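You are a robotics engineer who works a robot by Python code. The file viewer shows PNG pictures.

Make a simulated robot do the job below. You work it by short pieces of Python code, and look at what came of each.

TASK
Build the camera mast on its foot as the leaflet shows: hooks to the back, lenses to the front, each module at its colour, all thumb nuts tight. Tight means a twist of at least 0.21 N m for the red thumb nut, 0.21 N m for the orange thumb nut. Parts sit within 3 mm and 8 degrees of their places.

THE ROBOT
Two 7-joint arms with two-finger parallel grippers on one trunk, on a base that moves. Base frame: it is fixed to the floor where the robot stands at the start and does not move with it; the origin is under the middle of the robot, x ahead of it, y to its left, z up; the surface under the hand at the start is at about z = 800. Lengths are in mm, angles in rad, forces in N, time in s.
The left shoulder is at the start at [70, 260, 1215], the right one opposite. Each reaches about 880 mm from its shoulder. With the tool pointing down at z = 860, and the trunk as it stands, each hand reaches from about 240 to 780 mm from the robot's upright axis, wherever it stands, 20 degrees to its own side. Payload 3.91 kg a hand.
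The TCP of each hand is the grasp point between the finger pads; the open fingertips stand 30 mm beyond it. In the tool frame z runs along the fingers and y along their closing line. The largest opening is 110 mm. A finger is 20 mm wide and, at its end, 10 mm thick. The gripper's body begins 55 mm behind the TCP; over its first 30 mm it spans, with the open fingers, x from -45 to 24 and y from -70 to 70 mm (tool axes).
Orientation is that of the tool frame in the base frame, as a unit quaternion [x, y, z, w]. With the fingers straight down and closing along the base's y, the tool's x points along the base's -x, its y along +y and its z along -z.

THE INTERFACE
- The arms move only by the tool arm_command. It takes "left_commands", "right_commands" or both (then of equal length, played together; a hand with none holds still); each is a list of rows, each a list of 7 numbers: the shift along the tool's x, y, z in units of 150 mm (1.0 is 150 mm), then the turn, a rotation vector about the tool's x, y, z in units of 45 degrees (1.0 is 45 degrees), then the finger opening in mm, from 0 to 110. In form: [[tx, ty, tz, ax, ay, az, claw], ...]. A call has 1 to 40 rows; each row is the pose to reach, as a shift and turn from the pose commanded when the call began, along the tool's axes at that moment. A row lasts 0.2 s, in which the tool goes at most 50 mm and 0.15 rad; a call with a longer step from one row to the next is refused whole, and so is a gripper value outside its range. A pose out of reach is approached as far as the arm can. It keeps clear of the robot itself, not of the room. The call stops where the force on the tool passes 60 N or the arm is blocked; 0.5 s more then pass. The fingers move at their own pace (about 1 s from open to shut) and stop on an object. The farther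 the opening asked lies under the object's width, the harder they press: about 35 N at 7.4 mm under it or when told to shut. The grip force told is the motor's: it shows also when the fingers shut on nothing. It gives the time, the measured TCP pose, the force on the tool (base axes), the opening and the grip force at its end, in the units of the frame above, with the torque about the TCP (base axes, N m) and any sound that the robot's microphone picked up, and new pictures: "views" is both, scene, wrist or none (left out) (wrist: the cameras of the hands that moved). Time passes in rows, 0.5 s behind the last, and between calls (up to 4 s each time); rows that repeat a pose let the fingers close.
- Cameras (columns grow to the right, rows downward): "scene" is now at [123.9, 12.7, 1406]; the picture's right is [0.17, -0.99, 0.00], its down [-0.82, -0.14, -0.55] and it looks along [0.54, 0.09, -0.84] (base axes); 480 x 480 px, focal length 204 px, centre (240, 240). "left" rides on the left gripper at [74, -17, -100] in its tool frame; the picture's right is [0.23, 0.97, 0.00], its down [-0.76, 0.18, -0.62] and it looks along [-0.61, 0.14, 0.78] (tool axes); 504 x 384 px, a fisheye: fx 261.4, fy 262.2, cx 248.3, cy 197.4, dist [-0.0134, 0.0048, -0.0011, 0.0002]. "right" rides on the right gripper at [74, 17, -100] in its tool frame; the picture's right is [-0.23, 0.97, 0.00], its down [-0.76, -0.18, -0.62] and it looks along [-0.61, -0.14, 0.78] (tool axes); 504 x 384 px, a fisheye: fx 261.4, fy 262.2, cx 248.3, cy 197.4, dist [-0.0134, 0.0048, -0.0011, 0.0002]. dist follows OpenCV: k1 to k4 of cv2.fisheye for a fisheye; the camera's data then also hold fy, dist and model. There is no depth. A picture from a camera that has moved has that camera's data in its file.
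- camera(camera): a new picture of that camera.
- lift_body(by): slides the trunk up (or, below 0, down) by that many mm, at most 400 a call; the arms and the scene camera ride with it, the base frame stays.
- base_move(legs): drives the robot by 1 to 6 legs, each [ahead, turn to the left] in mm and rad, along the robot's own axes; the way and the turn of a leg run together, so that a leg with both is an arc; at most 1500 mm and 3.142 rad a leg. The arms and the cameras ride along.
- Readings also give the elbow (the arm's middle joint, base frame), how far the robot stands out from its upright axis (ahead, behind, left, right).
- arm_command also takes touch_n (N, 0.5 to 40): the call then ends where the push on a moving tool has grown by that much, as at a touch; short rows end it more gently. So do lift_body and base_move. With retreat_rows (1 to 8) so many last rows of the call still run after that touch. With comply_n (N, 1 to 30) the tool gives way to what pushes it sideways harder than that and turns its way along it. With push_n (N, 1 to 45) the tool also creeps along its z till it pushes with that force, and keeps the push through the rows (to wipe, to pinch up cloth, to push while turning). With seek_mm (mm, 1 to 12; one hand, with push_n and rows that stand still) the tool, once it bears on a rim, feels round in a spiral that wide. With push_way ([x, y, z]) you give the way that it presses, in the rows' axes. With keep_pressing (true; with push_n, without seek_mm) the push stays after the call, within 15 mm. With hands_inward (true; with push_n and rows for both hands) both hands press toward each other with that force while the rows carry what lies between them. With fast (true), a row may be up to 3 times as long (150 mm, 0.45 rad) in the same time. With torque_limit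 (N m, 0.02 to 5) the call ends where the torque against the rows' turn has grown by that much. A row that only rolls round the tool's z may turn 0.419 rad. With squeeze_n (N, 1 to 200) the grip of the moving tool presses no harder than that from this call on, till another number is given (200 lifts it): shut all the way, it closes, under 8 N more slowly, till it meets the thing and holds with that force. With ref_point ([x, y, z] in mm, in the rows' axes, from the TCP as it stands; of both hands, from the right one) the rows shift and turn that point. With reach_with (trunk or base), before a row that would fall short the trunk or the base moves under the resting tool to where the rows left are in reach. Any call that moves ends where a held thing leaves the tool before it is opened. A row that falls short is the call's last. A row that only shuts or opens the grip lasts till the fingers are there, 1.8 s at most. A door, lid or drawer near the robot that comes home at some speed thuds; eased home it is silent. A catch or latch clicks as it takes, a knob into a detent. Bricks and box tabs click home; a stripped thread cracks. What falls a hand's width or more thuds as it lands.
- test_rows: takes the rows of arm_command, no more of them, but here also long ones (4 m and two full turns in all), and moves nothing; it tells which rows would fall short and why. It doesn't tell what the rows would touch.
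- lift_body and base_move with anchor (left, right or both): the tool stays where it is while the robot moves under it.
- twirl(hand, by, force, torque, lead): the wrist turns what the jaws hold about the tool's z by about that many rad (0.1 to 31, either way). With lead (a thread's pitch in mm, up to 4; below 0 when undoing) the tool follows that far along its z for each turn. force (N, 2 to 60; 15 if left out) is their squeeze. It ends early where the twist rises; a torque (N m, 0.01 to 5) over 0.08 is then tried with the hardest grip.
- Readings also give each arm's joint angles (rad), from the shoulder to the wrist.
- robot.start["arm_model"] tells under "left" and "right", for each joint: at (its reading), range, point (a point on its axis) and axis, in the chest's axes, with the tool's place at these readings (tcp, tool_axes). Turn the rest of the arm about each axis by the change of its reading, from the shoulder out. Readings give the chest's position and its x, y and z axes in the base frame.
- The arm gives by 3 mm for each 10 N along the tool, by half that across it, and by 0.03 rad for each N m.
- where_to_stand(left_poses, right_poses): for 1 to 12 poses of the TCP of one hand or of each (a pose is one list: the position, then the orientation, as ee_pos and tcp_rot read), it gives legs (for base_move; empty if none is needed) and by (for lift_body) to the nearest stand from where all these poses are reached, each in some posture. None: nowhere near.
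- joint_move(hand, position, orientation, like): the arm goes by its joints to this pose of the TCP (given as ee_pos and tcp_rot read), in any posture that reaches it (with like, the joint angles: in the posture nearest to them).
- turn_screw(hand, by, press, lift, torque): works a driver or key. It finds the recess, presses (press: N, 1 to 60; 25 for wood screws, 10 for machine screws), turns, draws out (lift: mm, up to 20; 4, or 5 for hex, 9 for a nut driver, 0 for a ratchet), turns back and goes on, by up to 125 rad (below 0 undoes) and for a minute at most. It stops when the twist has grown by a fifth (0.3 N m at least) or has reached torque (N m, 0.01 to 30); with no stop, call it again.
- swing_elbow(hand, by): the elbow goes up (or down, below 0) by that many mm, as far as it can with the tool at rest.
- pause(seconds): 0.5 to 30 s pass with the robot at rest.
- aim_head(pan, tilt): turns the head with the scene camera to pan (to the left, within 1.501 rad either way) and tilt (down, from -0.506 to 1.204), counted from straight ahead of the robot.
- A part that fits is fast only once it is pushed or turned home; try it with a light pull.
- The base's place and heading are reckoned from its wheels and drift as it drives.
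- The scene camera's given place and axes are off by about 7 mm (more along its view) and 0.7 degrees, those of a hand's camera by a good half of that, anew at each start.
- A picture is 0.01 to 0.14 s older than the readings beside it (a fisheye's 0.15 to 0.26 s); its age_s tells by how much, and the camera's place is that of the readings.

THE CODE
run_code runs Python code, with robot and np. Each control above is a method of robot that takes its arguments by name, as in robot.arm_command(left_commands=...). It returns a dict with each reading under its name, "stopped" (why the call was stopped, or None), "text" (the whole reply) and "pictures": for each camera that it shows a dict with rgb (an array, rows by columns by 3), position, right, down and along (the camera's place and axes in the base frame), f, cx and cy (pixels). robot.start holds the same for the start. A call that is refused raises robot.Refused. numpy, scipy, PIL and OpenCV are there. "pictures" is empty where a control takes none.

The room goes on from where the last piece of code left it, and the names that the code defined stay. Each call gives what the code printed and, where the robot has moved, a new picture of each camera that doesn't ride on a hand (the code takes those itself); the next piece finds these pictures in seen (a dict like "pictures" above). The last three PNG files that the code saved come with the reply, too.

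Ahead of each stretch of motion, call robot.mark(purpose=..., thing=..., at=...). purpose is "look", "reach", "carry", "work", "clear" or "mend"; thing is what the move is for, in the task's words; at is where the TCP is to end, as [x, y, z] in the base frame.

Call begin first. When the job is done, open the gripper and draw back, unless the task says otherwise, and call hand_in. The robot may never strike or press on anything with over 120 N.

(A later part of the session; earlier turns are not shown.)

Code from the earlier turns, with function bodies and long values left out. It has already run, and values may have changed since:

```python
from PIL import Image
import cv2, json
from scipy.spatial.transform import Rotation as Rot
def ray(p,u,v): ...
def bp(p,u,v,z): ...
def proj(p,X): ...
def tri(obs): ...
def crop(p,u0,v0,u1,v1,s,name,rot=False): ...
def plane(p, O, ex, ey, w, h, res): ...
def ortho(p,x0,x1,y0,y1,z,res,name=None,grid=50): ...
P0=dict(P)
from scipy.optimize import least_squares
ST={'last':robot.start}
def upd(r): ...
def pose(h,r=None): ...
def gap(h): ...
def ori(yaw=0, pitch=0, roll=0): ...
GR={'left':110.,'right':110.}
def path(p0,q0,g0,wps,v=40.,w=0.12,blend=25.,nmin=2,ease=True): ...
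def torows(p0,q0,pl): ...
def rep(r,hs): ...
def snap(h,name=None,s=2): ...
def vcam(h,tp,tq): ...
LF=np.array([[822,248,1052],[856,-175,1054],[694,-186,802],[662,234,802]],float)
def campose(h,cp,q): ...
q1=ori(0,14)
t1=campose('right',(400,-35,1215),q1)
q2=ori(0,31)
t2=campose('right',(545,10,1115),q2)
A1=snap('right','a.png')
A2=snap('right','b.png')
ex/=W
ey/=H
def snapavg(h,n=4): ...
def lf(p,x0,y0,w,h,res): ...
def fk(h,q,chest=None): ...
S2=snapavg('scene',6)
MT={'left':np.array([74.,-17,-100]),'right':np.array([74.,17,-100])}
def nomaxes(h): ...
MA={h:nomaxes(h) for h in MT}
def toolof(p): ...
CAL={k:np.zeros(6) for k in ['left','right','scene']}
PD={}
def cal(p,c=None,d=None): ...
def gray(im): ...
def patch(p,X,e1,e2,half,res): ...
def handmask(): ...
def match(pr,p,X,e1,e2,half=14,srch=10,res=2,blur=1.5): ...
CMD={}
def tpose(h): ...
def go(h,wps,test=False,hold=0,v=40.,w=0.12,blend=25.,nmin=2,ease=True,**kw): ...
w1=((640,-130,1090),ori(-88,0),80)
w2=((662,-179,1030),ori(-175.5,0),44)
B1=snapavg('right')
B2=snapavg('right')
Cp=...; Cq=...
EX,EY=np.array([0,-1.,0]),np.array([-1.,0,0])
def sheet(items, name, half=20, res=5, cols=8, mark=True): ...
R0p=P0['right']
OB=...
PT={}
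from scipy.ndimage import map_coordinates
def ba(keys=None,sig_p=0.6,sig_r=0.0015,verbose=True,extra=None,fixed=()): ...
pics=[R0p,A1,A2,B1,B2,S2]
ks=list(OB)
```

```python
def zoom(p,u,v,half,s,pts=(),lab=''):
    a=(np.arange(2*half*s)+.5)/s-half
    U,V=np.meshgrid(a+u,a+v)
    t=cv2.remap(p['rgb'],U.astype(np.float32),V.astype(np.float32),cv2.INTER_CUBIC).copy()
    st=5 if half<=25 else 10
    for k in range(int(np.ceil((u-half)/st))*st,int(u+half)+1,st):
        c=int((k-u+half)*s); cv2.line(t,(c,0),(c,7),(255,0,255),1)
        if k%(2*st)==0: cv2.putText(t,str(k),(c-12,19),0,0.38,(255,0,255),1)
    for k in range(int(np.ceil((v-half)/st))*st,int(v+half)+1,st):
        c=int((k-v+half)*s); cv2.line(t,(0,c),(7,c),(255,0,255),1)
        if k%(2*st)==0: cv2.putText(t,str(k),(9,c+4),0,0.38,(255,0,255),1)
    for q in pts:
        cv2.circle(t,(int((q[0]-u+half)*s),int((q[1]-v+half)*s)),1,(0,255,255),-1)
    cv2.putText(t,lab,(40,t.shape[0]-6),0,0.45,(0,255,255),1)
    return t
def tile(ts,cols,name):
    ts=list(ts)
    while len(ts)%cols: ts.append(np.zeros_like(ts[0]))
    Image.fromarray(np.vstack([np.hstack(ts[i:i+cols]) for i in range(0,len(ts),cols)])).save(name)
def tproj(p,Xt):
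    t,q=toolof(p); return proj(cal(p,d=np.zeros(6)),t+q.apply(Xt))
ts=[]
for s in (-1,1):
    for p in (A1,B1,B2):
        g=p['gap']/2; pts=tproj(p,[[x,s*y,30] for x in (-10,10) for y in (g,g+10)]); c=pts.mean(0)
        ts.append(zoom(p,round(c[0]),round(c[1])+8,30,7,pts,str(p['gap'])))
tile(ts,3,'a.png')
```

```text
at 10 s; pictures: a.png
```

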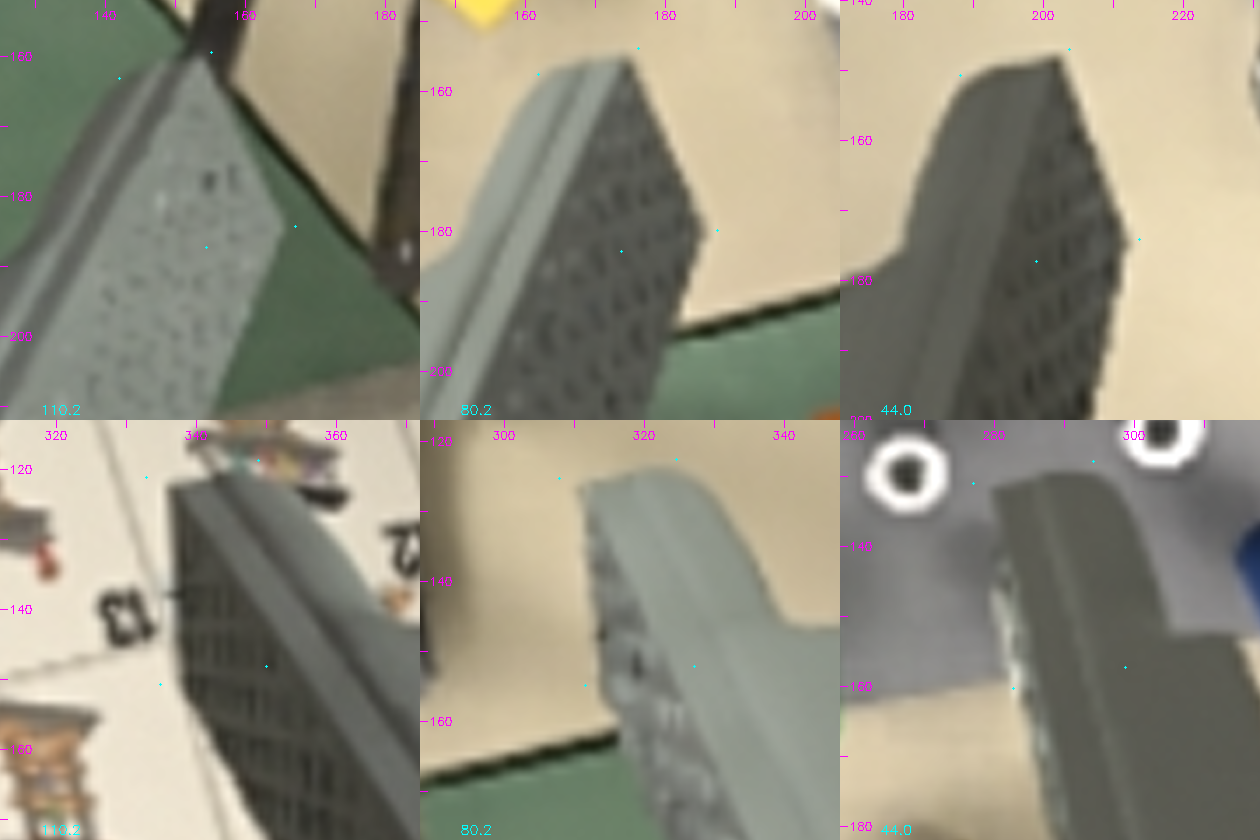

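```python
FING={'right':[(110.2,-1,1,154.0,160.3),(110.2,-1,-1,165.7,184.6),(80.2,-1,1,175.0,155.1),(80.2,-1,-1,185.7,180.1),(44,-1,1,202.4,148.1),(44,-1,-1,212.3,174.4),
      (110.2,1,1,335.9,122.6),(110.2,1,-1,337.9,151.6),(80.2,1,1,311.0,126.6),(80.2,1,-1,313.7,156.3),(44,1,1,279.7,131.6)],'left':[]}
def toolcam(h,c=None):
    p=dict(P0[h]); p['position']=MT[h]; p['right'],p['down'],p['along']=MA[h]
    return cal(p,CAL[h] if c is None else c,np.zeros(6))
def fres(h,c,dy=1.2,hx=10,z=30):
    F=np.array(FING[h]); X=np.stack([F[:,2]*hx,F[:,1]*(F[:,0]/2+dy),np.full(len(F),z)],1)
    return (proj(toolcam(h,c),X)-F[:,3:]).ravel()
r=least_squares(lambda x:np.concatenate([fres('right',x[:6],x[6],x[7])/0.3,x[:3]/4,x[3:6]/0.008]),np.r_[CAL['right'],1.2,10],x_scale=[1,1,1,.003,.003,.003,1,1])
print(np.round(r.x,4).tolist(),np.round(r.fun[:22]*.3,2).tolist(),np.round(np.sqrt(np.diag(np.linalg.inv(r.jac.T@r.jac))),4).tolist())
def ring(p,X,r,pol=1,dr=2.5,chan=None,it=3,n=48,arc=None):
    # horizontal circle; pol=+1: brighter outside
    c=cal(p); X=np.array(X,float); im=gray(p['rgb']) if chan is None else p['rgb'].astype(np.float32)@np.array(chan,np.float32)
    an=np.linspace(0,2*np.pi,n,endpoint=False) if arc is None else np.radians(np.linspace(*arc,n))
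    D=np.stack([np.cos(an),np.sin(an),0*an],1)
    for _ in range(it):
        rs=np.arange(max(r-dr,0.2),r+dr,0.1)
        uv=proj(c,X+D[:,None]*rs[None,:,None]); v=map_coordinates(im,[uv[...,1],uv[...,0]],order=3,mode='nearest')
        g=np.gradient(v,axis=1); g=np.abs(g) if pol==0 else g*pol
        gm=g.max(1); wt=np.clip(g-0.6*gm[:,None],0,None); re=(wt*rs).sum(1)/np.maximum(wt.sum(1),1e-9); ok=gm>0.25*np.median(gm)
        f=least_squares(lambda x:(re-(x[2]+D[:,0]*x[0]+D[:,1]*x[1]))[ok],[0,0,r],loss='cauchy',f_scale=0.2)
        X[:2]+=f.x[:2]; r=f.x[2]
    return X,r,float(np.median(np.abs(f.fun)))
def ringobs(k,ps,r,pol=1,dr=2.5,chan=None,add=False,sig=0.25):
    o=[]
    for p in ps:
        X,rr,e=ring(p,PT[k],r,pol,dr,chan); u=proj(cal(p),X); o.append((p,u[0],u[1],sig if p['hand']!='scene' else 0.4)); print('  ',k,p['id'],X,round(rr,2),round(e,2))
    OB[k]=[x for x in OB.get(k,[]) if x[0]['id'] not in [p['id'] for p in ps]]+o if add else o
ringobs('white',[R0p,A1,B1,S2],3.3); ringobs('green',[R0p,A1,B1,B2,S2],3.3); ringobs('blue',[A1,B1,B2],3.3)
ringobs('sp1',[A1,A2,B1,B2],3,dr=2); ringobs('sp2',[A1,A2,B1,B2],3,dr=2)
ringobs('scrBR',[R0p,A1,B1,B2],4,-1,dr=3.5); ringobs('scrFR',[R0p,B1,S2],4,-1); ringobs('scrBL',[B2],4,-1,add=True)
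ringobs('holeR',[R0p,B1,S2],8); ringobs('holeL',[R0p,B2,S2],8)
ringobs('tube1',[B2],7.5,1,dr=1.2,add=True); ringobs('tube2',[B2],6,-1,dr=3,add=True)
nl=np.cross(ex,ey)
for k in [k for k in OB if k.startswith('_')]: del OB[k]
def hidden(p,X):
    t,q=toolof(p); c=cal(p); u=proj(c,X)
    if not(12<u[0]<492 and 10<u[1]<250): return True
    if np.hypot(u[0]-248,u[1]-197)>280: return True
    o=q.inv().apply(c['position']-t); d=q.inv().apply(np.array(X)-t)-o; d/=np.linalg.norm(d); g=p['gap']/2
    Q=o+np.arange(20,200,2)[:,None]*d; ay=np.abs(Q[:,1])
    return bool(((np.abs(Q[:,0])<17)&(ay>g-7)&(ay<g+26)&(Q[:,2]<37)&(Q[:,2]>-60)).any() or ((Q[:,0]<28)&(Q[:,2]<-51)&(ay<80)).any())
n=0
for a in np.arange(25,420,28):
    for b in np.arange(45,295,28):
        X=LF[0]+a*ex+b*ey+np.array([-3,0,3]); vis=[p for p in (A2,A1,B1,B2,R0p) if not hidden(p,X)]
        if len(vis)<2: continue
        pr=vis[0]; o=[(pr,*proj(cal(pr),X),0.4)]
        for p in vis[1:]:
            u,sc=match(pr,p,X,ex,ey,half=12,srch=12,blur=2.5)
            if sc>0.88: o.append((p,*u,0.4))
        if len(o)>=3: OB[f'_l{n}']=o; PT.pop(f'_l{n}',None); n+=1
print(n)
def extra(X,C): return fres('right',C['right'],r.x[6],r.x[7])/0.6
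FP={'right':r.x[6:8].copy()}
def extra(X,C): return np.concatenate([fres(h,C[h],*FP['right'])/0.6 for h in FING if FING[h]])
ba(sig_p=0.8,sig_r=0.003,extra=extra)
```

```text
[3.198, 3.1781, -4.107, -0.0038, -0.0032, -0.0059, 0.9237, 9.7356] [-0.16, -0.11, -0.12, 0.01, -0.07, -0.34, 0.21, 0.14, 0.14, 0.0, -0.03, 0.36, 0.04, 0.04, -0.24, 0.11, -0.17, -0.01, 0.4, -0.63, -0.02, 0.43] [0.8479, 1.063, 0.6962, 0.0069, 0.005, 0.0018, 0.187, 0.0831]
   white 1 [ 562.2 -218.2  840. ] 3.24 0.18
   white 3 [ 562.7 -219.   840. ] 3.36 0.18
   white 7 [ 561.  -219.3  840. ] 2.91 0.14
   white 6 [ 562.  -219.9  840. ] 2.83 0.27
   green 1 [ 556.1 -167.5  842.1] 3.27 0.1
   green 3 [ 557.3 -168.   842.1] 2.96 0.11
   green 7 [ 557.  -168.7  842.1] 3.26 0.12
   green 8 [ 557.3 -168.1  842.1] 3.4 0.17
   green 6 [ 556.2 -169.3  842.1] 2.56 0.2
   blue 3 [ 565.5 -265.9  856.4] 2.91 0.16
   blue 7 [ 566.5 -266.9  856.4] 2.86 0.14
   blue 8 [ 565.5 -267.3  856.4] 3.09 0.07
   sp1 3 [ 603.  -194.2  833.9] 2.94 0.12
   sp1 4 [ 603.3 -194.6  833.9] 3.54 0.1
   sp1 7 [ 603.1 -194.6  833.9] 3.12 0.19
   sp1 8 [ 602.4 -195.4  833.9] 3.7 0.1
   sp2 3 [ 606.3 -239.7  834.9] 2.77 0.13
   sp2 4 [ 607.6 -240.3  834.9] 3.51 0.12
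   sp2 7 [ 607.2 -241.5  834.9] 3.41 0.16
   sp2 8 [ 605.7 -241.7  834.9] 3.39 0.14
   scrBR 1 [499.8  -0.  809.9] 3.62 0.06
   scrBR 3 [500.5  -0.7 809.9] 4.01 0.06
   scrBR 7 [500.4  -0.7 809.9] 3.85 0.07
   scrBR 8 [503.6   0.6 809.9] 4.01 0.11
   scrFR 1 [432.   -6.7 809.3] 4.13 0.15
   scrFR 7 [432.2  -6.9 809.3] 3.81 0.14
   scrFR 6 [431.7  -6.  809.3] 3.15 0.3
   scrBL 8 [490.6 140.2 805.1] 3.59 0.23
   holeR 1 [464.   23.  831.6] 7.89 0.2
   holeR 7 [463.6  22.2 831.6] 8.31 0.09
   holeR 6 [464.2  22.7 831.6] 8.31 0.21
   holeL 1 [458.  109.5 827.2] 7.8 0.14
   holeL 8 [457.6 112.4 827.2] 7.74 0.22
   holeL 6 [458.9 108.2 827.2] 8.19 0.37
   tube1 8 [ 657.9 -175.   986.8] 8.18 0.12
   tube2 8 [ 661.8 -245.8  986.5] 6.09 0.07
35
right [2.49, 2.95, -4.24] [-0.0055, 0.0007, -0.0034] sd [0.36, 0.32, 0.39] [0.0019, 0.0022, 0.0018]
left [-0.0, -0.0, -0.0] [0.0, 0.0, -0.0] sd [3.0, 3.0, 3.0] [0.007, 0.007, 0.007]
scene [-3.08, 0.83, -3.49] [0.0075, -0.0012, 0.0023] sd [3.73, 4.26, 2.3] [0.0063, 0.0057, 0.0043]
 pic 1 right 9 med 0.09 [-0.15, 0.37, 0.06] [-0.0024, -0.0026, 0.0035]
 pic 3 right 44 med 0.12 [-0.2, -0.2, -0.35] [0.002, -0.0054, 0.0027]
 pic 4 right 39 med 0.1 [-0.43, 0.19, -0.75] [0.001, -0.0069, 0.0022]
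 pic 6 scene 11 med 0.27 [-0.05, 0.01, -0.06] [0.0005, -0.0001, 0.0001]
 pic 7 right 31 med 0.09 [1.22, -0.36, 0.15] [0.0003, 0.0053, 0.0043]
 pic 8 right 43 med 0.12 [-0.62, 0.12, 0.51] [-0.0014, 0.0088, -0.0112]
white [ 561.5 -219.7  841.5] sd [0.7 0.8 1.4] [(1, 0.1), (3, 0.1), (7, 0.1), (6, 0.3)]
green [ 556.8 -169.8  841.4] sd [0.7 0.7 1.3] [(1, 0.1), (3, 0.0), (7, 0.2), (8, 0.2), (6, 0.3)]
blue [ 566.2 -269.   854. ] sd [0.8 0.9 1.3] [(3, 0.1), (7, 0.0), (8, 0.0)]
sp1 [ 602.7 -196.   833.2] sd [0.7 0.8 1.3] [(3, 0.1), (4, 0.1), (7, 0.2), (8, 0.1)]
sp2 [ 606.9 -242.3  833.8] sd [0.8 0.9 1.3] [(3, 0.4), (4, 0.2), (7, 0.2), (8, 0.1)]
scrBR [499.7  -2.6 809.8] sd [0.7 0.8 1.5] [(1, 0.1), (3, 0.2), (7, 0.1), (8, 0.7)]
scrFR [431.8  -9.1 809.5] sd [0.8 0.9 1.5] [(1, 0.1), (7, 0.0), (6, 0.4)]
scrBL [487.6 134.5 808.6] sd [1.  1.3 1.8] [(1, 0.1), (6, 0.2), (8, 0.0)]
covR [616.6  -3.2 802.7] sd [0.9 0.9 1.6] [(1, 0.1), (3, 0.6), (8, 0.2), (6, 0.2)]
covL [591.4 197.3 799.5] sd [1.2 1.6 2. ] [(3, 0.6), (8, 0.3), (6, 0.3)]
holeR [463.4  20.1 832.5] sd [0.8 0.9 1.4] [(1, 0.1), (7, 0.1), (6, 0.1)]
holeL [456.1 105.4 831.2] sd [0.9 1.1 1.7] [(1, 0.2), (8, 0.2), (6, 0.2)]
tube1 [ 657.8 -175.4  986. ] sd [0.6 0.6 0.8] [(3, 0.1), (4, 0.0), (7, 0.2), (6, 0.2), (8, 0.1)]
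tube2 [ 663.1 -245.9  985.6] sd [0.7 0.8 0.9] [(4, 0.4), (7, 0.7), (6, 0.5), (8, 0.3)]
barhole [ 377.7 -133.7  822. ] sd [0.9 1.  1.7] [(1, 0.1), (7, 0.2), (6, 0.3)]
at 10 s; pictures: none, as the robot has not moved
```

```python
def truetool(p):
    c=cal(p); tc=toolcam(p['hand'])
    q=Rot.from_matrix(np.array([c['right'],c['down'],c['along']]).T@np.array([tc['right'],tc['down'],tc['along']]))
    return c['position']-q.apply(tc['position']),q
for p in (R0p,A1,A2,B1,B2):
    t,q=truetool(p); t0,q0=toolof(p); print(p['id'],t-t0,np.round((q*q0.inv()).as_rotvec(),4).tolist(), 'vs reading',t-p['tp'],np.round((q*p['tq'].inv()).as_rotvec(),4).tolist())
t,q=truetool(B2); print('tube in tool',q.inv().apply(PT['tube1']-t),'world off',PT['tube1']-t)
B2b=snap('right'); print(np.abs(B2b['rgb'].astype(int)-B2['rgb']).mean(),B2b['position'],B2['position'])
ts=[zoom(B2,245,120,60,6),zoom(B2,325,105,60,6),zoom(B1,265,125,60,6)]
tile(ts,2,'a.png')
```

```text
1 [ 0.4 -0.6  0.4] [-0.0004, -0.0024, -0.0044] vs reading [-0.4 -1.4 -0.5] [-0.0006, -0.0024, -0.0044]
3 [-0.8 -0.7 -0.2] [-0.0006, 0.0025, -0.0058] vs reading [-0.9 -3.3  0.2] [-0.001, 0.0016, -0.0055]
4 [-1.  -1.2  0.2] [-0.0001, 0.0019, -0.007] vs reading [-1.1 -1.8  0.6] [0.0006, 0.0042, -0.0065]
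7 [ 1.9 -0.2 -0.4] [-0.001, -0.0068, -0.0001] vs reading [ 0.3  0.4 -0.1] [-0.0044, -0.0035, 0.0007]
8 [-0.6 -0.4 -0.2] [0.0003, 0.0013, 0.0142] vs reading [-0.7 -0.3  0.7] [0.0012, -0.0021, 0.012]
tube in tool [-7.  -3.3 45.7] world off [ -7.3   2.9 -45.7]
7.036773520171957 [ 740.7 -189.5 1131.9] [ 740.7 -189.5 1131.9]
at 10 s; pictures: a.png
```

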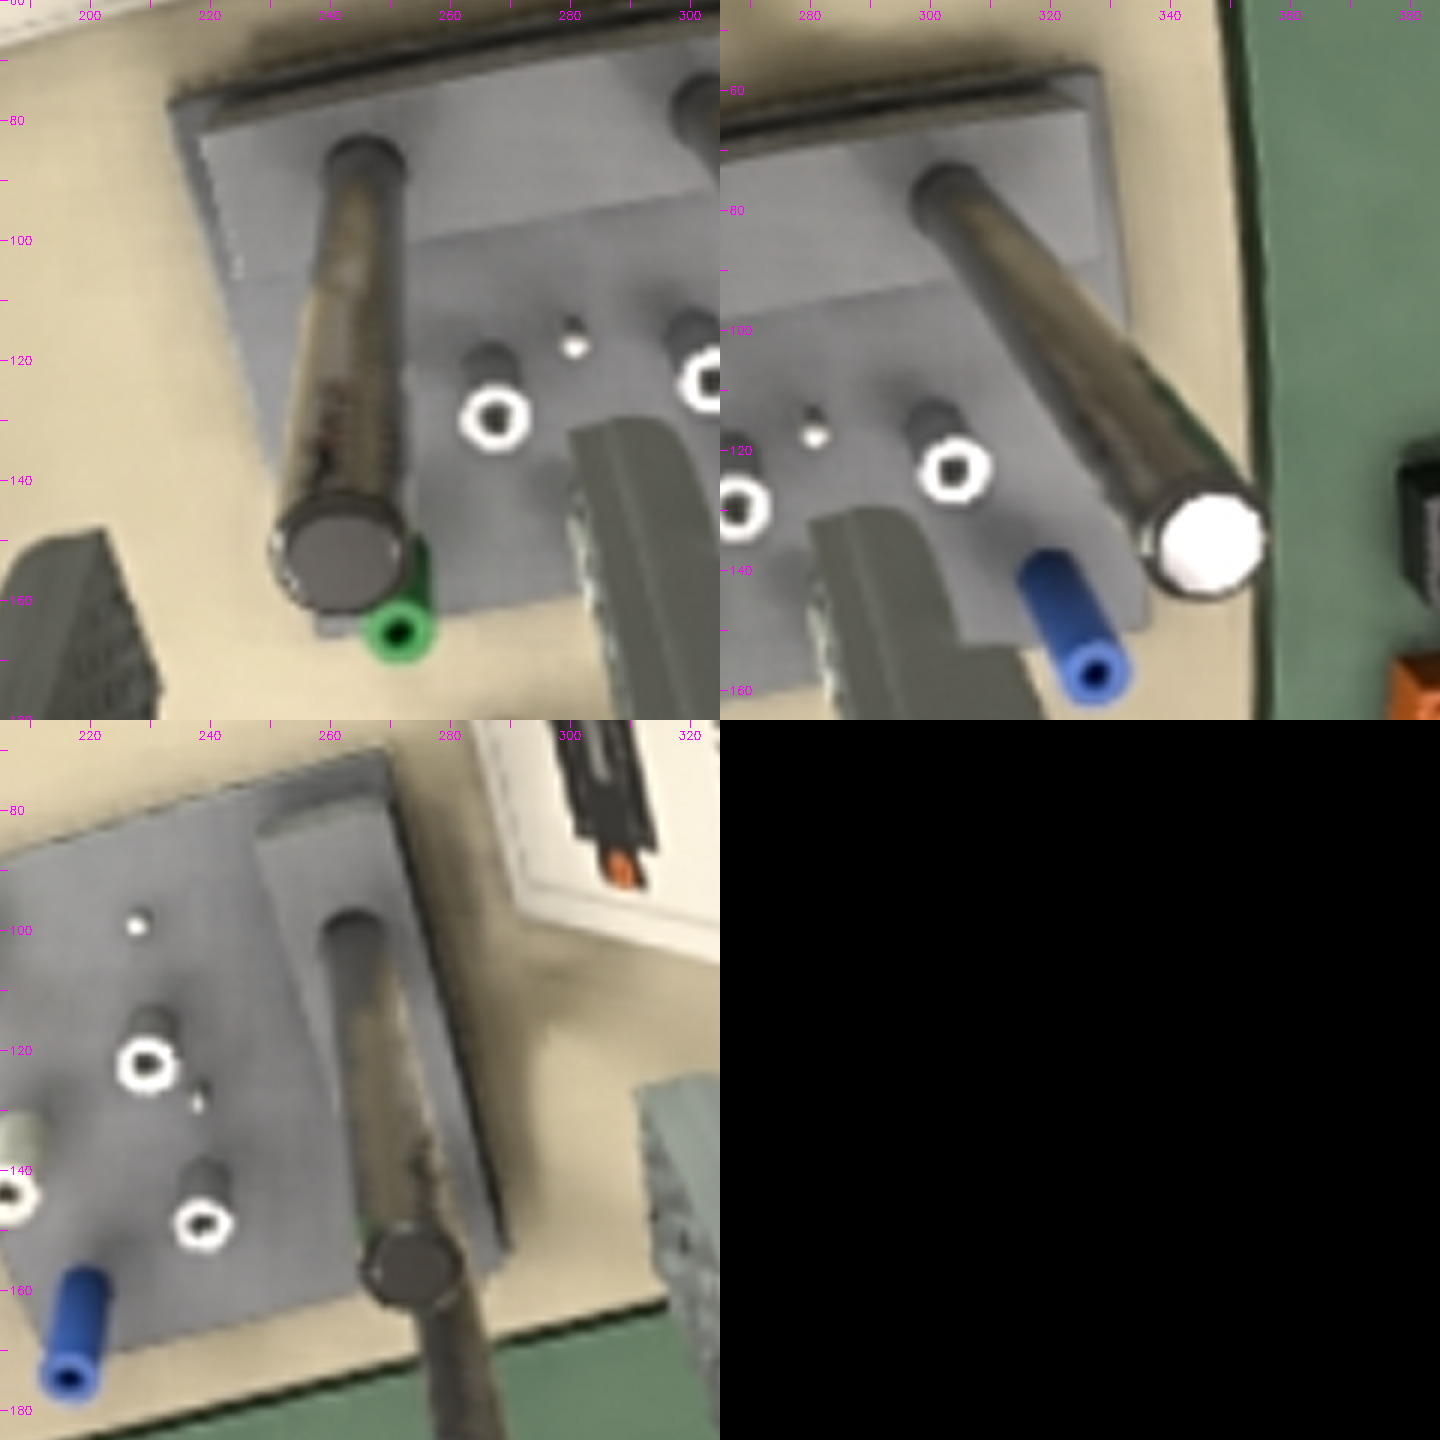

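```python
def pdtool(p,d):
    # per-picture correction (camera frame) -> shift of TCP and rotation, tool axes
    M=MA[p['hand']].T; w=M@d[3:]; return np.r_[M@d[:3]+np.cross(w,-MT[p['hand']]),w]
SG=np.array([.8,.8,.8,.003,.003,.009])
def pdprior(p,d): return d/np.array([.5,.5,.5,.001,.001,.001]) if p['hand']=='scene' else pdtool(p,d)/SG
def ba(keys=None,verbose=True,extra=None):
    keys=[k for k in (keys or OB) if len(OB[k])>=2]
    pics={}
    for k in keys:
        for o in OB[k]: pics[o[0]['id']]=o[0]
    ids=sorted(pics); hs=['right','left','scene']
    for k in keys:
        if k not in PT: PT[k]=tri([(cal(o[0]),o[1],o[2]) for o in OB[k]])[0]
    x0=np.concatenate([CAL[h] for h in hs]+[PD.get(i,np.zeros(6)) for i in ids]+[PT[k] for k in keys])
    n0=18+6*len(ids)
    by={i:np.array([(j,o[1],o[2],o[3] if len(o)>3 else 0.5) for j,k in enumerate(keys) for o in OB[k] if o[0]['id']==i]) for i in ids}
    def res(x):
        X=x[n0:].reshape(-1,3); out=[]
        for n,i in enumerate(ids):
            p=pics[i]; hi=hs.index(p['hand']); c=cal(p,x[6*hi:6*hi+6],x[18+6*n:24+6*n]); b=by[i]
            e=(proj(c,X[b[:,0].astype(int)])-b[:,1:3])/b[:,3:4]
            m=np.linalg.norm(e,axis=1,keepdims=True); e=e*np.sqrt(np.log1p((m/2)**2)*4)/np.maximum(m,1e-9)
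            out.append(e.ravel()); out.append(pdprior(p,x[18+6*n:24+6*n]))
        for hi,h in enumerate(hs):
            s=(5,0.009) if h=='scene' else (3.,0.005)
            out.append(x[6*hi:6*hi+3]/s[0]); out.append(x[6*hi+3:6*hi+6]/s[1])
            if FING.get(h): out.append(fres(h,x[6*hi:6*hi+6],*FP['right'])/0.6)
        if extra: out.append(np.ravel(extra(dict(zip(keys,X)))))
        return np.concatenate(out)
    sc=np.ones_like(x0)
    for i in range(n0//6): sc[6*i+3:6*i+6]=0.003
    r=least_squares(res,x0,x_scale=sc,max_nfev=15); x=r.x
    sd=np.sqrt(np.diag(np.linalg.inv(r.jac.T@r.jac)))
    for hi,h in enumerate(hs):
        CAL[h]=x[6*hi:6*hi+6].copy(); print(h,np.round(CAL[h][:3],2).tolist(),np.round(CAL[h][3:],4).tolist(),'sd',np.round(sd[6*hi:6*hi+3],2).tolist(),np.round(sd[6*hi+3:6*hi+6],4).tolist())
    for n,i in enumerate(ids):
        PD[i]=x[18+6*n:24+6*n].copy(); p=pics[i]
        b=by[i]; e=proj(cal(p),x[n0:].reshape(-1,3)[b[:,0].astype(int)])-b[:,1:3]; d=PD[i] if p['hand']=='scene' else pdtool(p,PD[i])
        print(' pic',i,p['hand'],len(b),'med',round(float(np.median(np.linalg.norm(e,axis=1))),2),np.round(d[:3],2).tolist(),np.round(d[3:],4).tolist())
    for j,k in enumerate(keys):
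        PT[k]=x[n0+3*j:n0+3*j+3].copy()
        if verbose and not k.startswith('_') and (verbose is True or k in verbose): print(k,PT[k],'sd',sd[n0+3*j:n0+3*j+3],[(o[0]['id'],round(float(np.linalg.norm(proj(cal(o[0]),PT[k])-o[1:3])),1)) for o in OB[k]])
OB['tb1']=[(B2,245.7,88.6),(B1,264,101.7),(S2,315.3,214.5),(A2,95,35)]; OB['tb2']=[(B2,303,77.5),(S2,334.5,216),(A2,61,61.5)]
OB['rodtop']=[(S2,244.5,216.5),(A1,361,13.5)]
def extra(X):
    s=[X[k][2] for k in('scrBR','scrFR','scrBL')]
    return [(X['holeR'][2]-X['holeL'][2])/.2,(X['covR'][2]-X['covL'][2])/.5,(X['tube1'][2]-X['tube2'][2])/.2,(X['sp1'][2]-X['sp2'][2])/.2,(s[0]-s[1])/.2,(s[0]-s[2])/.2]
ba(extra=extra)
t,q=truetool(B2); print('world off',PT['tube1']-t,'true-cmd',t-CMD['right'][0],np.round((q*CMD['right'][1].inv()).as_rotvec(),4).tolist())
```

```text
right [2.52, 3.02, -4.3] [-0.0051, 0.0008, -0.0042] sd [0.35, 0.3, 0.38] [0.0018, 0.0021, 0.0019]
left [0.0, 0.0, -0.0] [0.0, -0.0, -0.0] sd [3.0, 3.0, 3.0] [0.005, 0.005, 0.005]
scene [-3.1, -0.94, -2.48] [0.0055, -0.0013, 0.0016] sd [3.14, 3.27, 2.33] [0.0047, 0.0045, 0.0036]
 pic 1 right 9 med 0.09 [-0.48, -0.02, -0.09] [-0.0001, -0.0028, 0.006]
 pic 3 right 45 med 0.11 [0.79, -0.05, -0.28] [0.0012, 0.0024, 0.0054]
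 pic 4 right 41 med 0.09 [0.48, -0.56, -0.53] [0.0025, 0.0024, 0.0072]
 pic 6 scene 14 med 0.26 [-0.03, -0.01, -0.02] [0.0001, -0.0, 0.0]
 pic 7 right 32 med 0.09 [0.22, 1.71, 0.37] [-0.0062, -0.0001, -0.002]
 pic 8 right 45 med 0.1 [-0.61, -0.32, 0.08] [0.0026, -0.0028, -0.0192]
white [ 561.4 -219.1  841.5] sd [0.7 0.8 1.4] [(1, 0.1), (3, 0.1), (7, 0.1), (6, 0.3)]
green [ 556.6 -169.2  841.6] sd [0.6 0.6 1.2] [(1, 0.1), (3, 0.1), (7, 0.2), (8, 0.1), (6, 0.3)]
blue [ 566.2 -268.6  853.8] sd [0.8 0.8 1.2] [(3, 0.1), (7, 0.1), (8, 0.1)]
sp1 [ 602.6 -195.2  833.4] sd [0.6 0.7 1.2] [(3, 0.1), (4, 0.1), (7, 0.2), (8, 0.2)]
sp2 [ 606.8 -241.7  833.4] sd [0.7 0.7 1.2] [(3, 0.2), (4, 0.2), (7, 0.2), (8, 0.2)]
scrBR [499.2  -2.1 810.8] sd [0.7 0.8 1.4] [(1, 0.1), (3, 0.1), (7, 0.1), (8, 0.3)]
scrFR [431.5  -8.8 810.8] sd [0.8 0.9 1.4] [(1, 0.1), (7, 0.0), (6, 0.3)]
scrBL [486.4 133.8 810.8] sd [1.1 1.3 1.4] [(1, 0.2), (6, 0.2), (8, 0.0)]
covR [615.7  -2.6 803.4] sd [0.9 0.9 1.6] [(1, 0.2), (3, 0.4), (8, 0.4), (6, 0.1)]
covL [589.4 195.9 803.2] sd [1.4 1.6 1.7] [(3, 0.5), (8, 0.4), (6, 0.2)]
holeR [462.9  20.3 833.4] sd [0.8 0.9 1.4] [(1, 0.1), (7, 0.1), (6, 0.2)]
holeL [455.2 104.7 833.4] sd [1.  1.1 1.4] [(1, 0.1), (8, 0.1), (6, 0.1)]
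tube1 [ 657.6 -174.7  985.9] sd [0.5 0.6 0.8] [(3, 0.3), (4, 0.2), (7, 0.3), (6, 0.1), (8, 0.0)]
tube2 [ 663.4 -245.2  985.8] sd [0.6 0.7 0.8] [(4, 0.7), (7, 0.8), (6, 0.6), (8, 0.1)]
barhole [ 377.6 -133.3  822.8] sd [1.  1.1 1.9] [(1, 0.1), (7, 0.1), (6, 0.3)]
tb1 [ 657.9 -174.6  829.1] sd [0.8 0.8 1.6] [(8, 0.4), (7, 0.4), (6, 0.4), (4, 0.5)]
tb2 [ 665.6 -244.1  829.6] sd [0.9 1.  1.8] [(8, 0.5), (6, 0.4), (4, 0.8)]
rodtop [ 459.1   62.6 1006.3] sd [1.3 1.6 3.3] [(6, 0.2), (3, 0.1)]
world off [ -7.4   3.  -45.9] true-cmd [0.  0.9 1.6] [0.0077, 0.0045, 0.0189]
at 10 s; pictures: none, as the robot has not moved
```

```python
def go(h,wps,test=False,hold=0,v=40.,w=0.13,blend=25.,nmin=2,ease=True,**kw):
    p0,q0=CMD[h]
    pl=path(p0,q0,GR[h],wps,v,w,blend,nmin,ease); pl+=[pl[-1]]*hold
    return run(h,pl,test,**kw)
def run(h,pl,test=False,**kw):
    p0,q0=CMD[h]; rows=torows(p0,q0,pl)
    if test:
        r=robot.test_rows(**{h+'_commands':rows}); print(len(rows),r['text']); return r
    r=upd(robot.arm_command(**{h+'_commands':rows},**kw)); GR[h]=pl[-1][2]
    p1,q1=tpose(h); e=p1-pl[-1][0]; er=(q1*pl[-1][1].inv()).as_rotvec()
    special=r['stopped'] or any(k in kw for k in('push_n','comply_n'))
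    CMD[h]=(p1,q1) if special else (pl[-1][0].copy(),pl[-1][1])
    print(h,'t',r['t'],'rows',len(rows),'tcp',np.round(p1,1).tolist(),'err',np.round(e,1).tolist(),np.round(er,4).tolist(),'F',r[h+'_contact_force'],'T',r[h+'_torque'],'gap',r[h+'_finger_gap'],'gf',r[h+'_finger_force'],'J',r[h+'_joint angles'])
    notes(r)
    return r
def notes(r):
    if r['stopped']: print('STOPPED',r['stopped'])
    for l in r['text'].split('\n'):
        if not any(l.startswith(k) for k in ['t:','left_','right_','trunk travel','robot x','stands out','chest ','head pan','right joints allow','left joints allow']): print('  |',l)
def grip(h,g,**kw):
    p,q=CMD[h]; return run(h,[(p,q,g)],**kw)
def C(h,dx=0,dy=0,dz=0): return CMD[h][0]+np.array([dx,dy,dz],float)
h='right'
qT=Rot.from_rotvec([-0.006,-0.002,0])*CMD[h][1]
tg=C(h,-7.4,3.0,-54)
robot.mark(purpose='reach',thing='tube',at=tg.tolist())
go(h,[(C(h,-7.4,3,-20),qT,36),(tg,qT,30)],v=25)
G1=snapavg(h)
t,q=toolof(G1)
tile([zoom(G1,250,170,70,6,[proj(cal(G1,d=PD[8]),PT['tube1']),tproj(G1,[0,0,-8])])],1,'a.png')
```

```text
right t 11.6 rows 5 tcp [656.1, -175.2, 976.7] err [-1.5, 0.4, 0.5] [0.0009, -0.0013, 0.0009] F [-0.2, 0.4, -0.3] T [-0.02, -0.02, 0.02] gap 30.0 gf 0.1 J [1.808, 0.126, -2.136, 1.0, -1.237, 0.476, -0.763]
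at 12 s; pictures: scene, a.png
```

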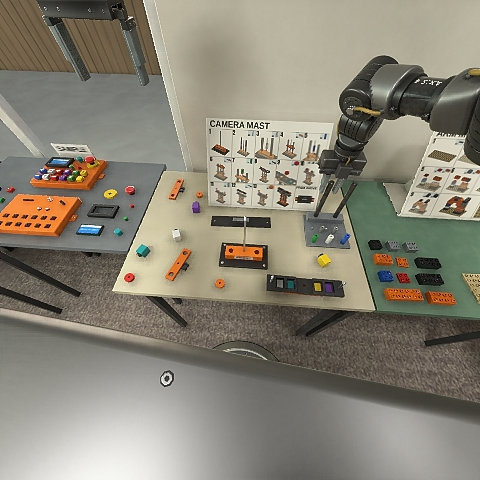

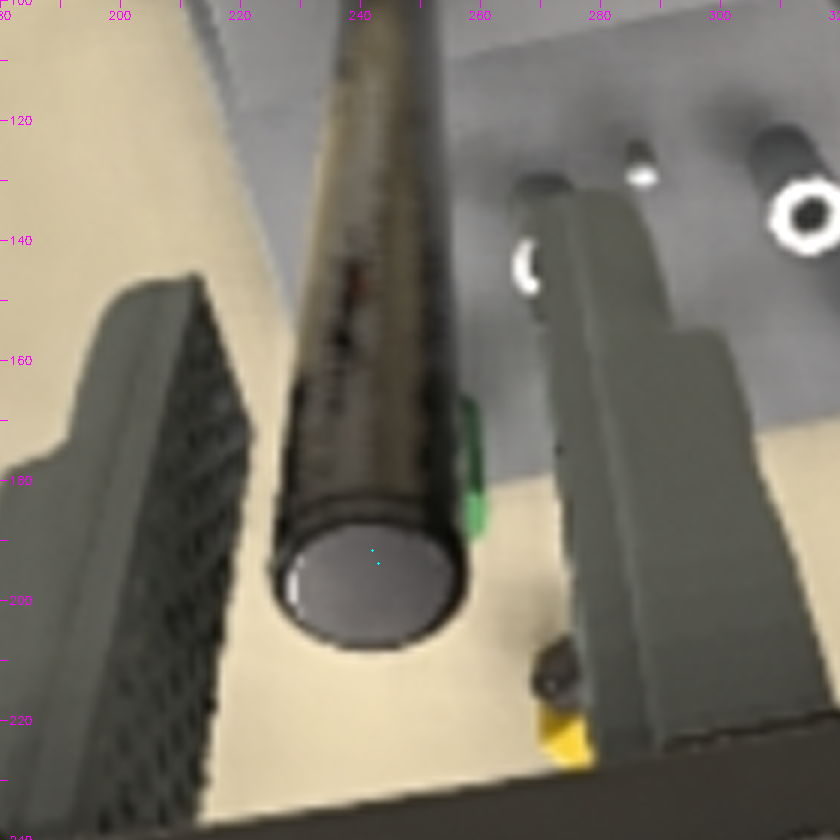

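```python
RING={'white':(3.3,1,2.5),'green':(3.3,1,2.5),'blue':(3.3,1,2.5),'sp1':(3.3,1,2),'sp2':(3.3,1,2),'scrBR':(4,-1,3),'scrFR':(4,-1,3),'scrBL':(4,-1,3),'scrFL':(4,-1,3),'holeR':(8.2,1,3),'holeL':(8.2,1,3)}
def fitpd(p,obs):
    X=np.array([o[0] for o in obs]); U=np.array([o[1] for o in obs])
    def res(d):
        e=(proj(cal(p,d=d),X)-U)/0.3; m=np.linalg.norm(e,axis=1,keepdims=True); e=e*np.sqrt(np.log1p((m/2)**2)*4)/np.maximum(m,1e-9)
        return np.r_[e.ravel(),pdprior(p,d)]
    d0=PD.get(p['id'],np.zeros(6))
    d0=least_squares(lambda d:np.r_[((proj(cal(p,d=d),X)-U)/0.5).ravel(),pdprior(p,d)],d0,x_scale=[1,1,1,.003,.003,.003],loss='soft_l1').x
    PD[p['id']]=least_squares(res,d0,x_scale=[1,1,1,.003,.003,.003]).x
    return np.linalg.norm(proj(cal(p),X)-U,axis=1)
def loc(p,rings=(),leaf=True,man=(),keep=True):
    for it in range(2):
        obs=[(PT[k],np.array([u,v]),k) for k,u,v in man]
        if leaf:
            for k in OB:
                if k.startswith('_l') and (p['hand']=='scene' or not hidden(p,PT[k])):
                    u,sc=match(OB[k][0][0],p,PT[k],ex,ey,half=12,srch=10 if it==0 else 4,blur=2.5)
                    if sc>0.88: obs.append((PT[k],u,k))
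        if it or len(obs)<4:
            for k in rings:
                r_,pol,dr=RING[k]; X,rr,e=ring(p,PT[k],r_,pol,dr)
                if e<0.3 and abs(rr-r_)<1: obs.append((PT[k],proj(cal(p),X),k))
        e=fitpd(p,obs)
    if keep:
        for (X,u,k),ee in zip(obs,e):
            if ee<1.5: OB[k]=[o for o in OB[k] if o[0]['id']!=p['id']]+[(p,u[0],u[1],0.4 if k[0]=='_' else 0.3)]
    print('loc',p['id'],len(obs),'med',round(float(np.median(e)),2),{o[2]:round(float(x),1) for o,x in zip(obs,e) if o[2][0]!='_'},end=' ')
    if p['hand']!='scene':
        t,q=truetool(p); t0,q0=toolof(p); c=CMD[p['hand']]
        print('true',t,'true-read',t-t0,'true-cmd',t-c[0],np.round((q*c[1].inv()).as_rotvec(),4).tolist())
        return t,q
PD[G1['id']]=PD[8].copy()
t,q=loc(G1,['sp2','blue'])
X,rr,e=ring(G1,PT['tube1'],6.2,0,1.2); print(X,rr,e)
u=proj(cal(G1),X); print(u,tri([(cal(o[0]),o[1],o[2]) for o in OB['tube1'] if o[0]['hand']!='scene']+[(cal(G1),*u)]))
print(q.inv().apply(X-t))
tile([zoom(G1,250,170,70,6,[proj(cal(G1),PT['tube1'])]+list(proj(cal(G1),X+rr*np.array([[np.cos(a),np.sin(a),0] for a in np.linspace(0,6.28,20)]))))],1,'a.png')
```

```text
loc 10 28 med 0.28 {'sp2': 0.2, 'blue': 0.2} true [ 657.1 -175.3  976.8] true-read [ 1.  -0.1  0.1] true-cmd [-0.5  0.3  0.6] [0.0038, -0.0005, -0.0095]
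[ 655.2 -174.6  985.9] 6.710262763448762 0.15861286958255594
[242.3 198.4] (array([ 657.3, -174.5,  986.7]), [array([-0.1,  0. ]), array([-0.5,  0.4]), array([-0.2,  0. ]), array([-0.2,  0.9]), array([-0.9, -2.4])])
[-1.7 -0.8 -9.1]
at 12 s; pictures: a.png
```

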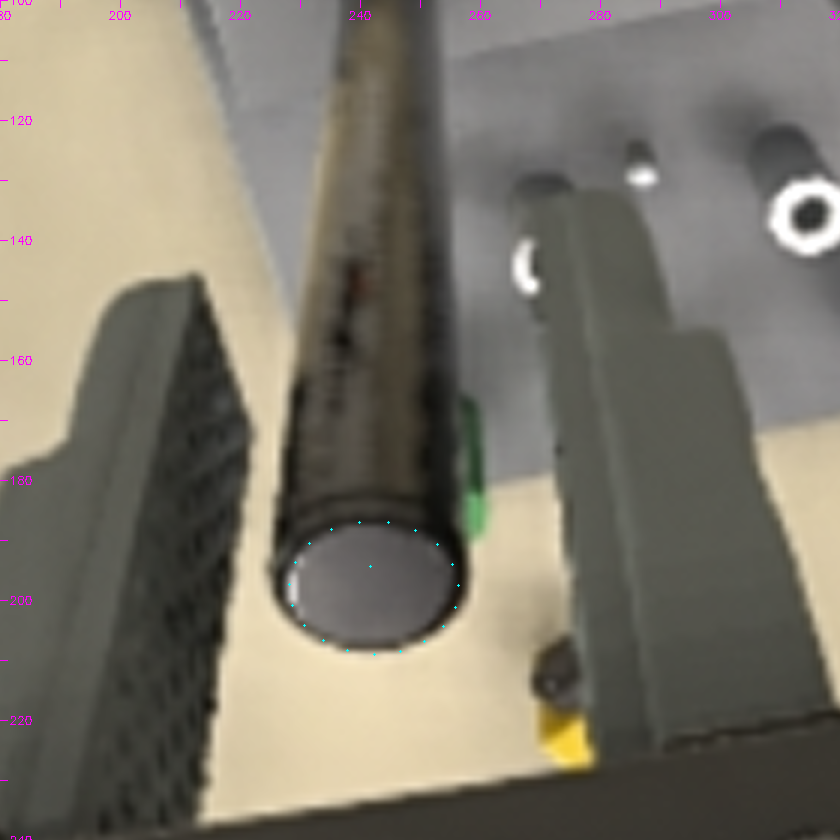

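```python
robot.mark(purpose='reach',thing='tube',at=C(h).tolist())
grip(h,0)
G2=snapavg(h); PD[G2['id']]=PD[G1['id']].copy(); t,q=loc(G2,['sp2','blue','sp1'])
TUBE=dict(base=q.inv().apply(PT['tb1']-t),axis=q.inv().apply([0,0,-1])); print(TUBE)
w1=((650,-160,1040),qT); w2=((530,75,1045),qT)
go(h,[(C(h,0,0,40),qT),w1,w2,((455,105,1025),qT)],test=True)
robot.mark(purpose='carry',thing='tube',at=[455,105,985])
go(h,[(C(h,0,0,45),qT,0,22),w1,w2],blend=15)
G3=snapavg(h); crop(G3,0,0,504,260,3,'a.png')
```

```text
right t 12.4 rows 1 tcp [656.2, -175.2, 976.8] err [-1.4, 0.4, 0.6] [0.0012, -0.002, 0.0009] F [0.3, 0.5, 1.0] T [0.02, -0.03, 0.01] gap 14.6 gf 34.7 J [1.808, 0.126, -2.136, 1.0, -1.237, 0.475, -0.763]
loc 11 30 med 0.25 {'sp2': 0.2, 'blue': 0.2, 'sp1': 0.2} true [ 656.9 -175.   976.9] true-read [0.6 0.2 0. ] true-cmd [-0.7  0.6  0.7] [0.0036, -0.0011, -0.0087]
{'base': array([  0.2,  -0.8, 147.8]), 'axis': array([-0., -0.,  1.])}
13 every row is in reach
right t 15.4 rows 12 tcp [529.1, 74.8, 1046.8] err [-0.9, -0.2, 1.8] [0.0003, 0.0005, 0.001] F [-0.2, -0.2, -1.2] T [0.04, -0.01, -0.03] gap 14.6 gf 35.3 J [2.005, -0.272, -1.991, 1.206, -1.215, 0.574, -0.161]
at 15 s; pictures: scene, a.png
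```

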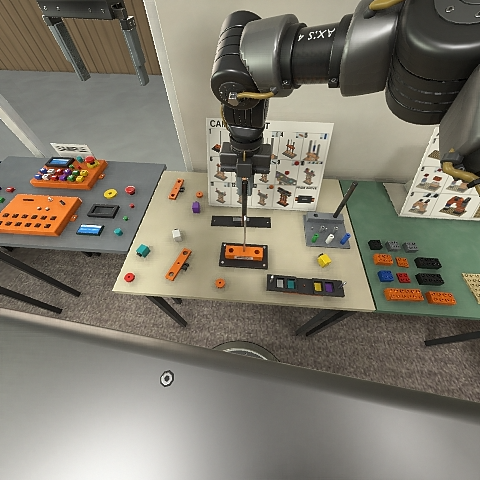

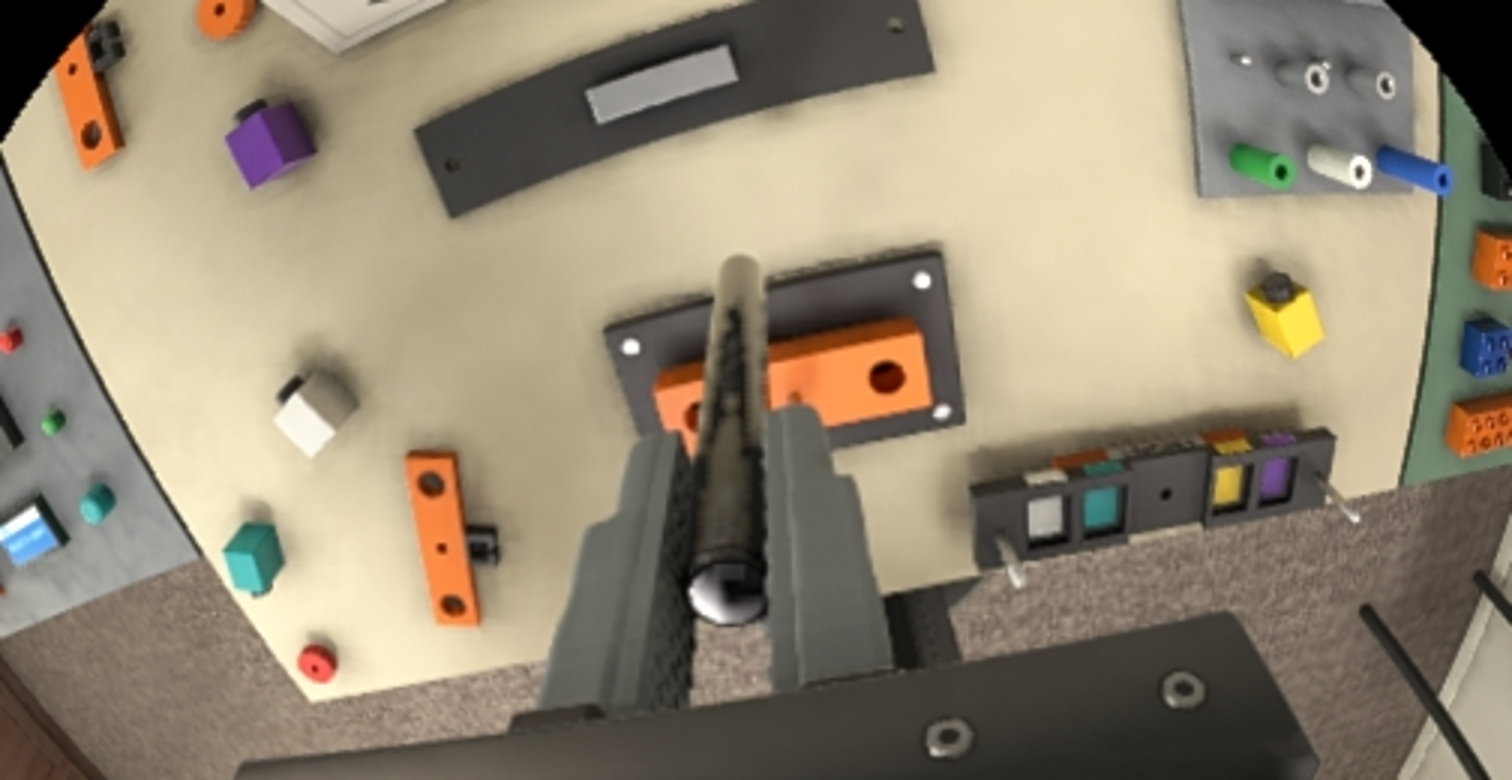

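```python
t,q=loc(G3,['scrBR','scrFR','holeR','scrBL'],leaf=False,man=[('scrBL',210,115),('scrBR',307,93),('scrFR',313.3,136.7),('holeR',295,125),('green',426.3,57),('white',452.3,56.3),('sp1',438.5,25.5),('barhole',388,164),('covL',150,54.3),('covR',298,7.3)])
ringobs('green',[G3],3.3,add=True); ringobs('white',[G3],3.3,add=True); ringobs('blue',[G3],3.3,add=True); ringobs('sp1',[G3],3.3,dr=2,add=True); ringobs('sp2',[G3],3.3,dr=2,add=True)
OB['b1far']=[(G3,143.3,160.5),(R0p,409.5,92),(S2,185,252.3),(B2,68,230)]
OB['b1mid']=[(G3,146.7,182.2),(R0p,412.8,76.2),(S2,177.5,262.7)]
OB['b1near']=[(G3,150.3,201.3),(R0p,416,59.5),(S2,170.7,273.5)]
OB['b2near']=[(G3,29.8,44),(R0p,438,169.5),(A1,454,91),(S2,172.3,194.8),(P0['left'],260,120)]
OB['b2mid']=[(G3,23.5,22.3),(A1,451,105.5),(S2,175.3,188)]
OB['b2far']=[(R0p,434,188.5),(A1,448,119.5),(S2,178.7,181),(P0['left'],252.5,151)]
OB['red']=[(G3,104.5,222.5),(R0p,454.5,47),(S2,128.5,276.5)]
OB['or1']=[(R0p,355.7,61.5),(S2,219.3,282.5)]
OB['or2']=[(G3,72.7,2.7),(A1,418.5,102),(S2,199,193.3),(P0['left'],212.5,120.3)]
ba(extra=extra,verbose=False)
ks=['b1far','b1mid','b1near','b2near','b2mid','b2far','red','or1','or2']
sheet([(p,PT[k],f'{k} {p["id"]}') for k in ks for p in [R0p,A1,G3,S2,P0['left']]],'a.png',half=20,res=3.5,cols=10)
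for k in ks: print(k,PT[k])
tile([zoom(G3,246,95,20,14),zoom(G3,243,195,20,14)],2,'b.png')
```

```text
loc 12 14 med 0.32 {'scrBL': 0.5, 'scrBR': 0.2, 'scrFR': 0.0, 'holeR': 0.2, 'green': 0.3, 'white': 0.5, 'sp1': 0.5, 'barhole': 0.2, 'covL': 0.2, 'covR': 0.6} true [ 529.4   75.6 1046.5] true-read [ 0.3  0.8 -0.3] true-cmd [-0.6  0.6  1.5] [0.003, 0.0008, -0.0076]
   green 12 [ 556.3 -169.4  841.6] 3.34 0.09
   white 12 [ 561.1 -219.2  841.5] 3.11 0.22
   blue 12 [ 565.9 -269.2  853.8] 3.14 0.09
   sp1 12 [ 602.3 -195.8  833.4] 3.57 0.09
   sp2 12 [ 606.5 -242.5  833.4] 3.64 0.2
right [2.74, 2.9, -4.38] [-0.0058, -0.0007, -0.0043] sd [0.3, 0.26, 0.37] [0.0015, 0.0018, 0.0017]
left [0.61, 0.23, 0.86] [-0.0005, 0.001, 0.0007] sd [2.47, 2.42, 2.9] [0.0039, 0.0041, 0.0047]
scene [-3.99, -2.13, -1.38] [0.0023, 0.0012, -0.003] sd [2.61, 2.74, 1.66] [0.0039, 0.0035, 0.0027]
 pic 0 left 3 med 0.31 [-0.04, 0.05, 0.04] [-0.0004, -0.0001, 0.0003]
 pic 1 right 16 med 0.13 [-0.41, 0.01, 0.1] [0.0003, -0.0026, 0.0046]
 pic 3 right 49 med 0.12 [0.87, -0.18, -0.26] [0.001, 0.0029, 0.0032]
 pic 4 right 41 med 0.16 [0.68, -0.66, -0.47] [0.0021, 0.0029, 0.0047]
 pic 6 scene 23 med 0.26 [-0.04, -0.02, -0.01] [0.0, 0.0, -0.0]
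 pic 7 right 32 med 0.1 [0.02, 1.54, 0.41] [-0.0066, -0.0004, -0.0047]
 pic 8 right 46 med 0.15 [-0.93, -0.39, -0.0] [0.0007, -0.0028, -0.0226]
 pic 10 right 26 med 0.12 [0.56, 0.18, -0.31] [0.0009, 0.0, 0.0072]
 pic 11 right 29 med 0.1 [0.26, -0.22, -0.21] [0.0002, -0.0002, 0.0064]
 pic 12 right 19 med 0.11 [-0.1, -0.18, 0.12] [0.0023, -0.0009, 0.0049]
b1far [432.1 257.2 809.9]
b1mid [390.9 267.1 810. ]
b1near [350.2 276.5 810.1]
b2near [684.4 393.3 807.9]
b2mid [726.8 396.8 806. ]
b2far [765.3 395.6 811. ]
red [315.9 400.  814.6]
or1 [347.7 118.7 807.9]
or2 [704.5 285.7 815. ]
at 15 s; pictures: a.png, b.png
```

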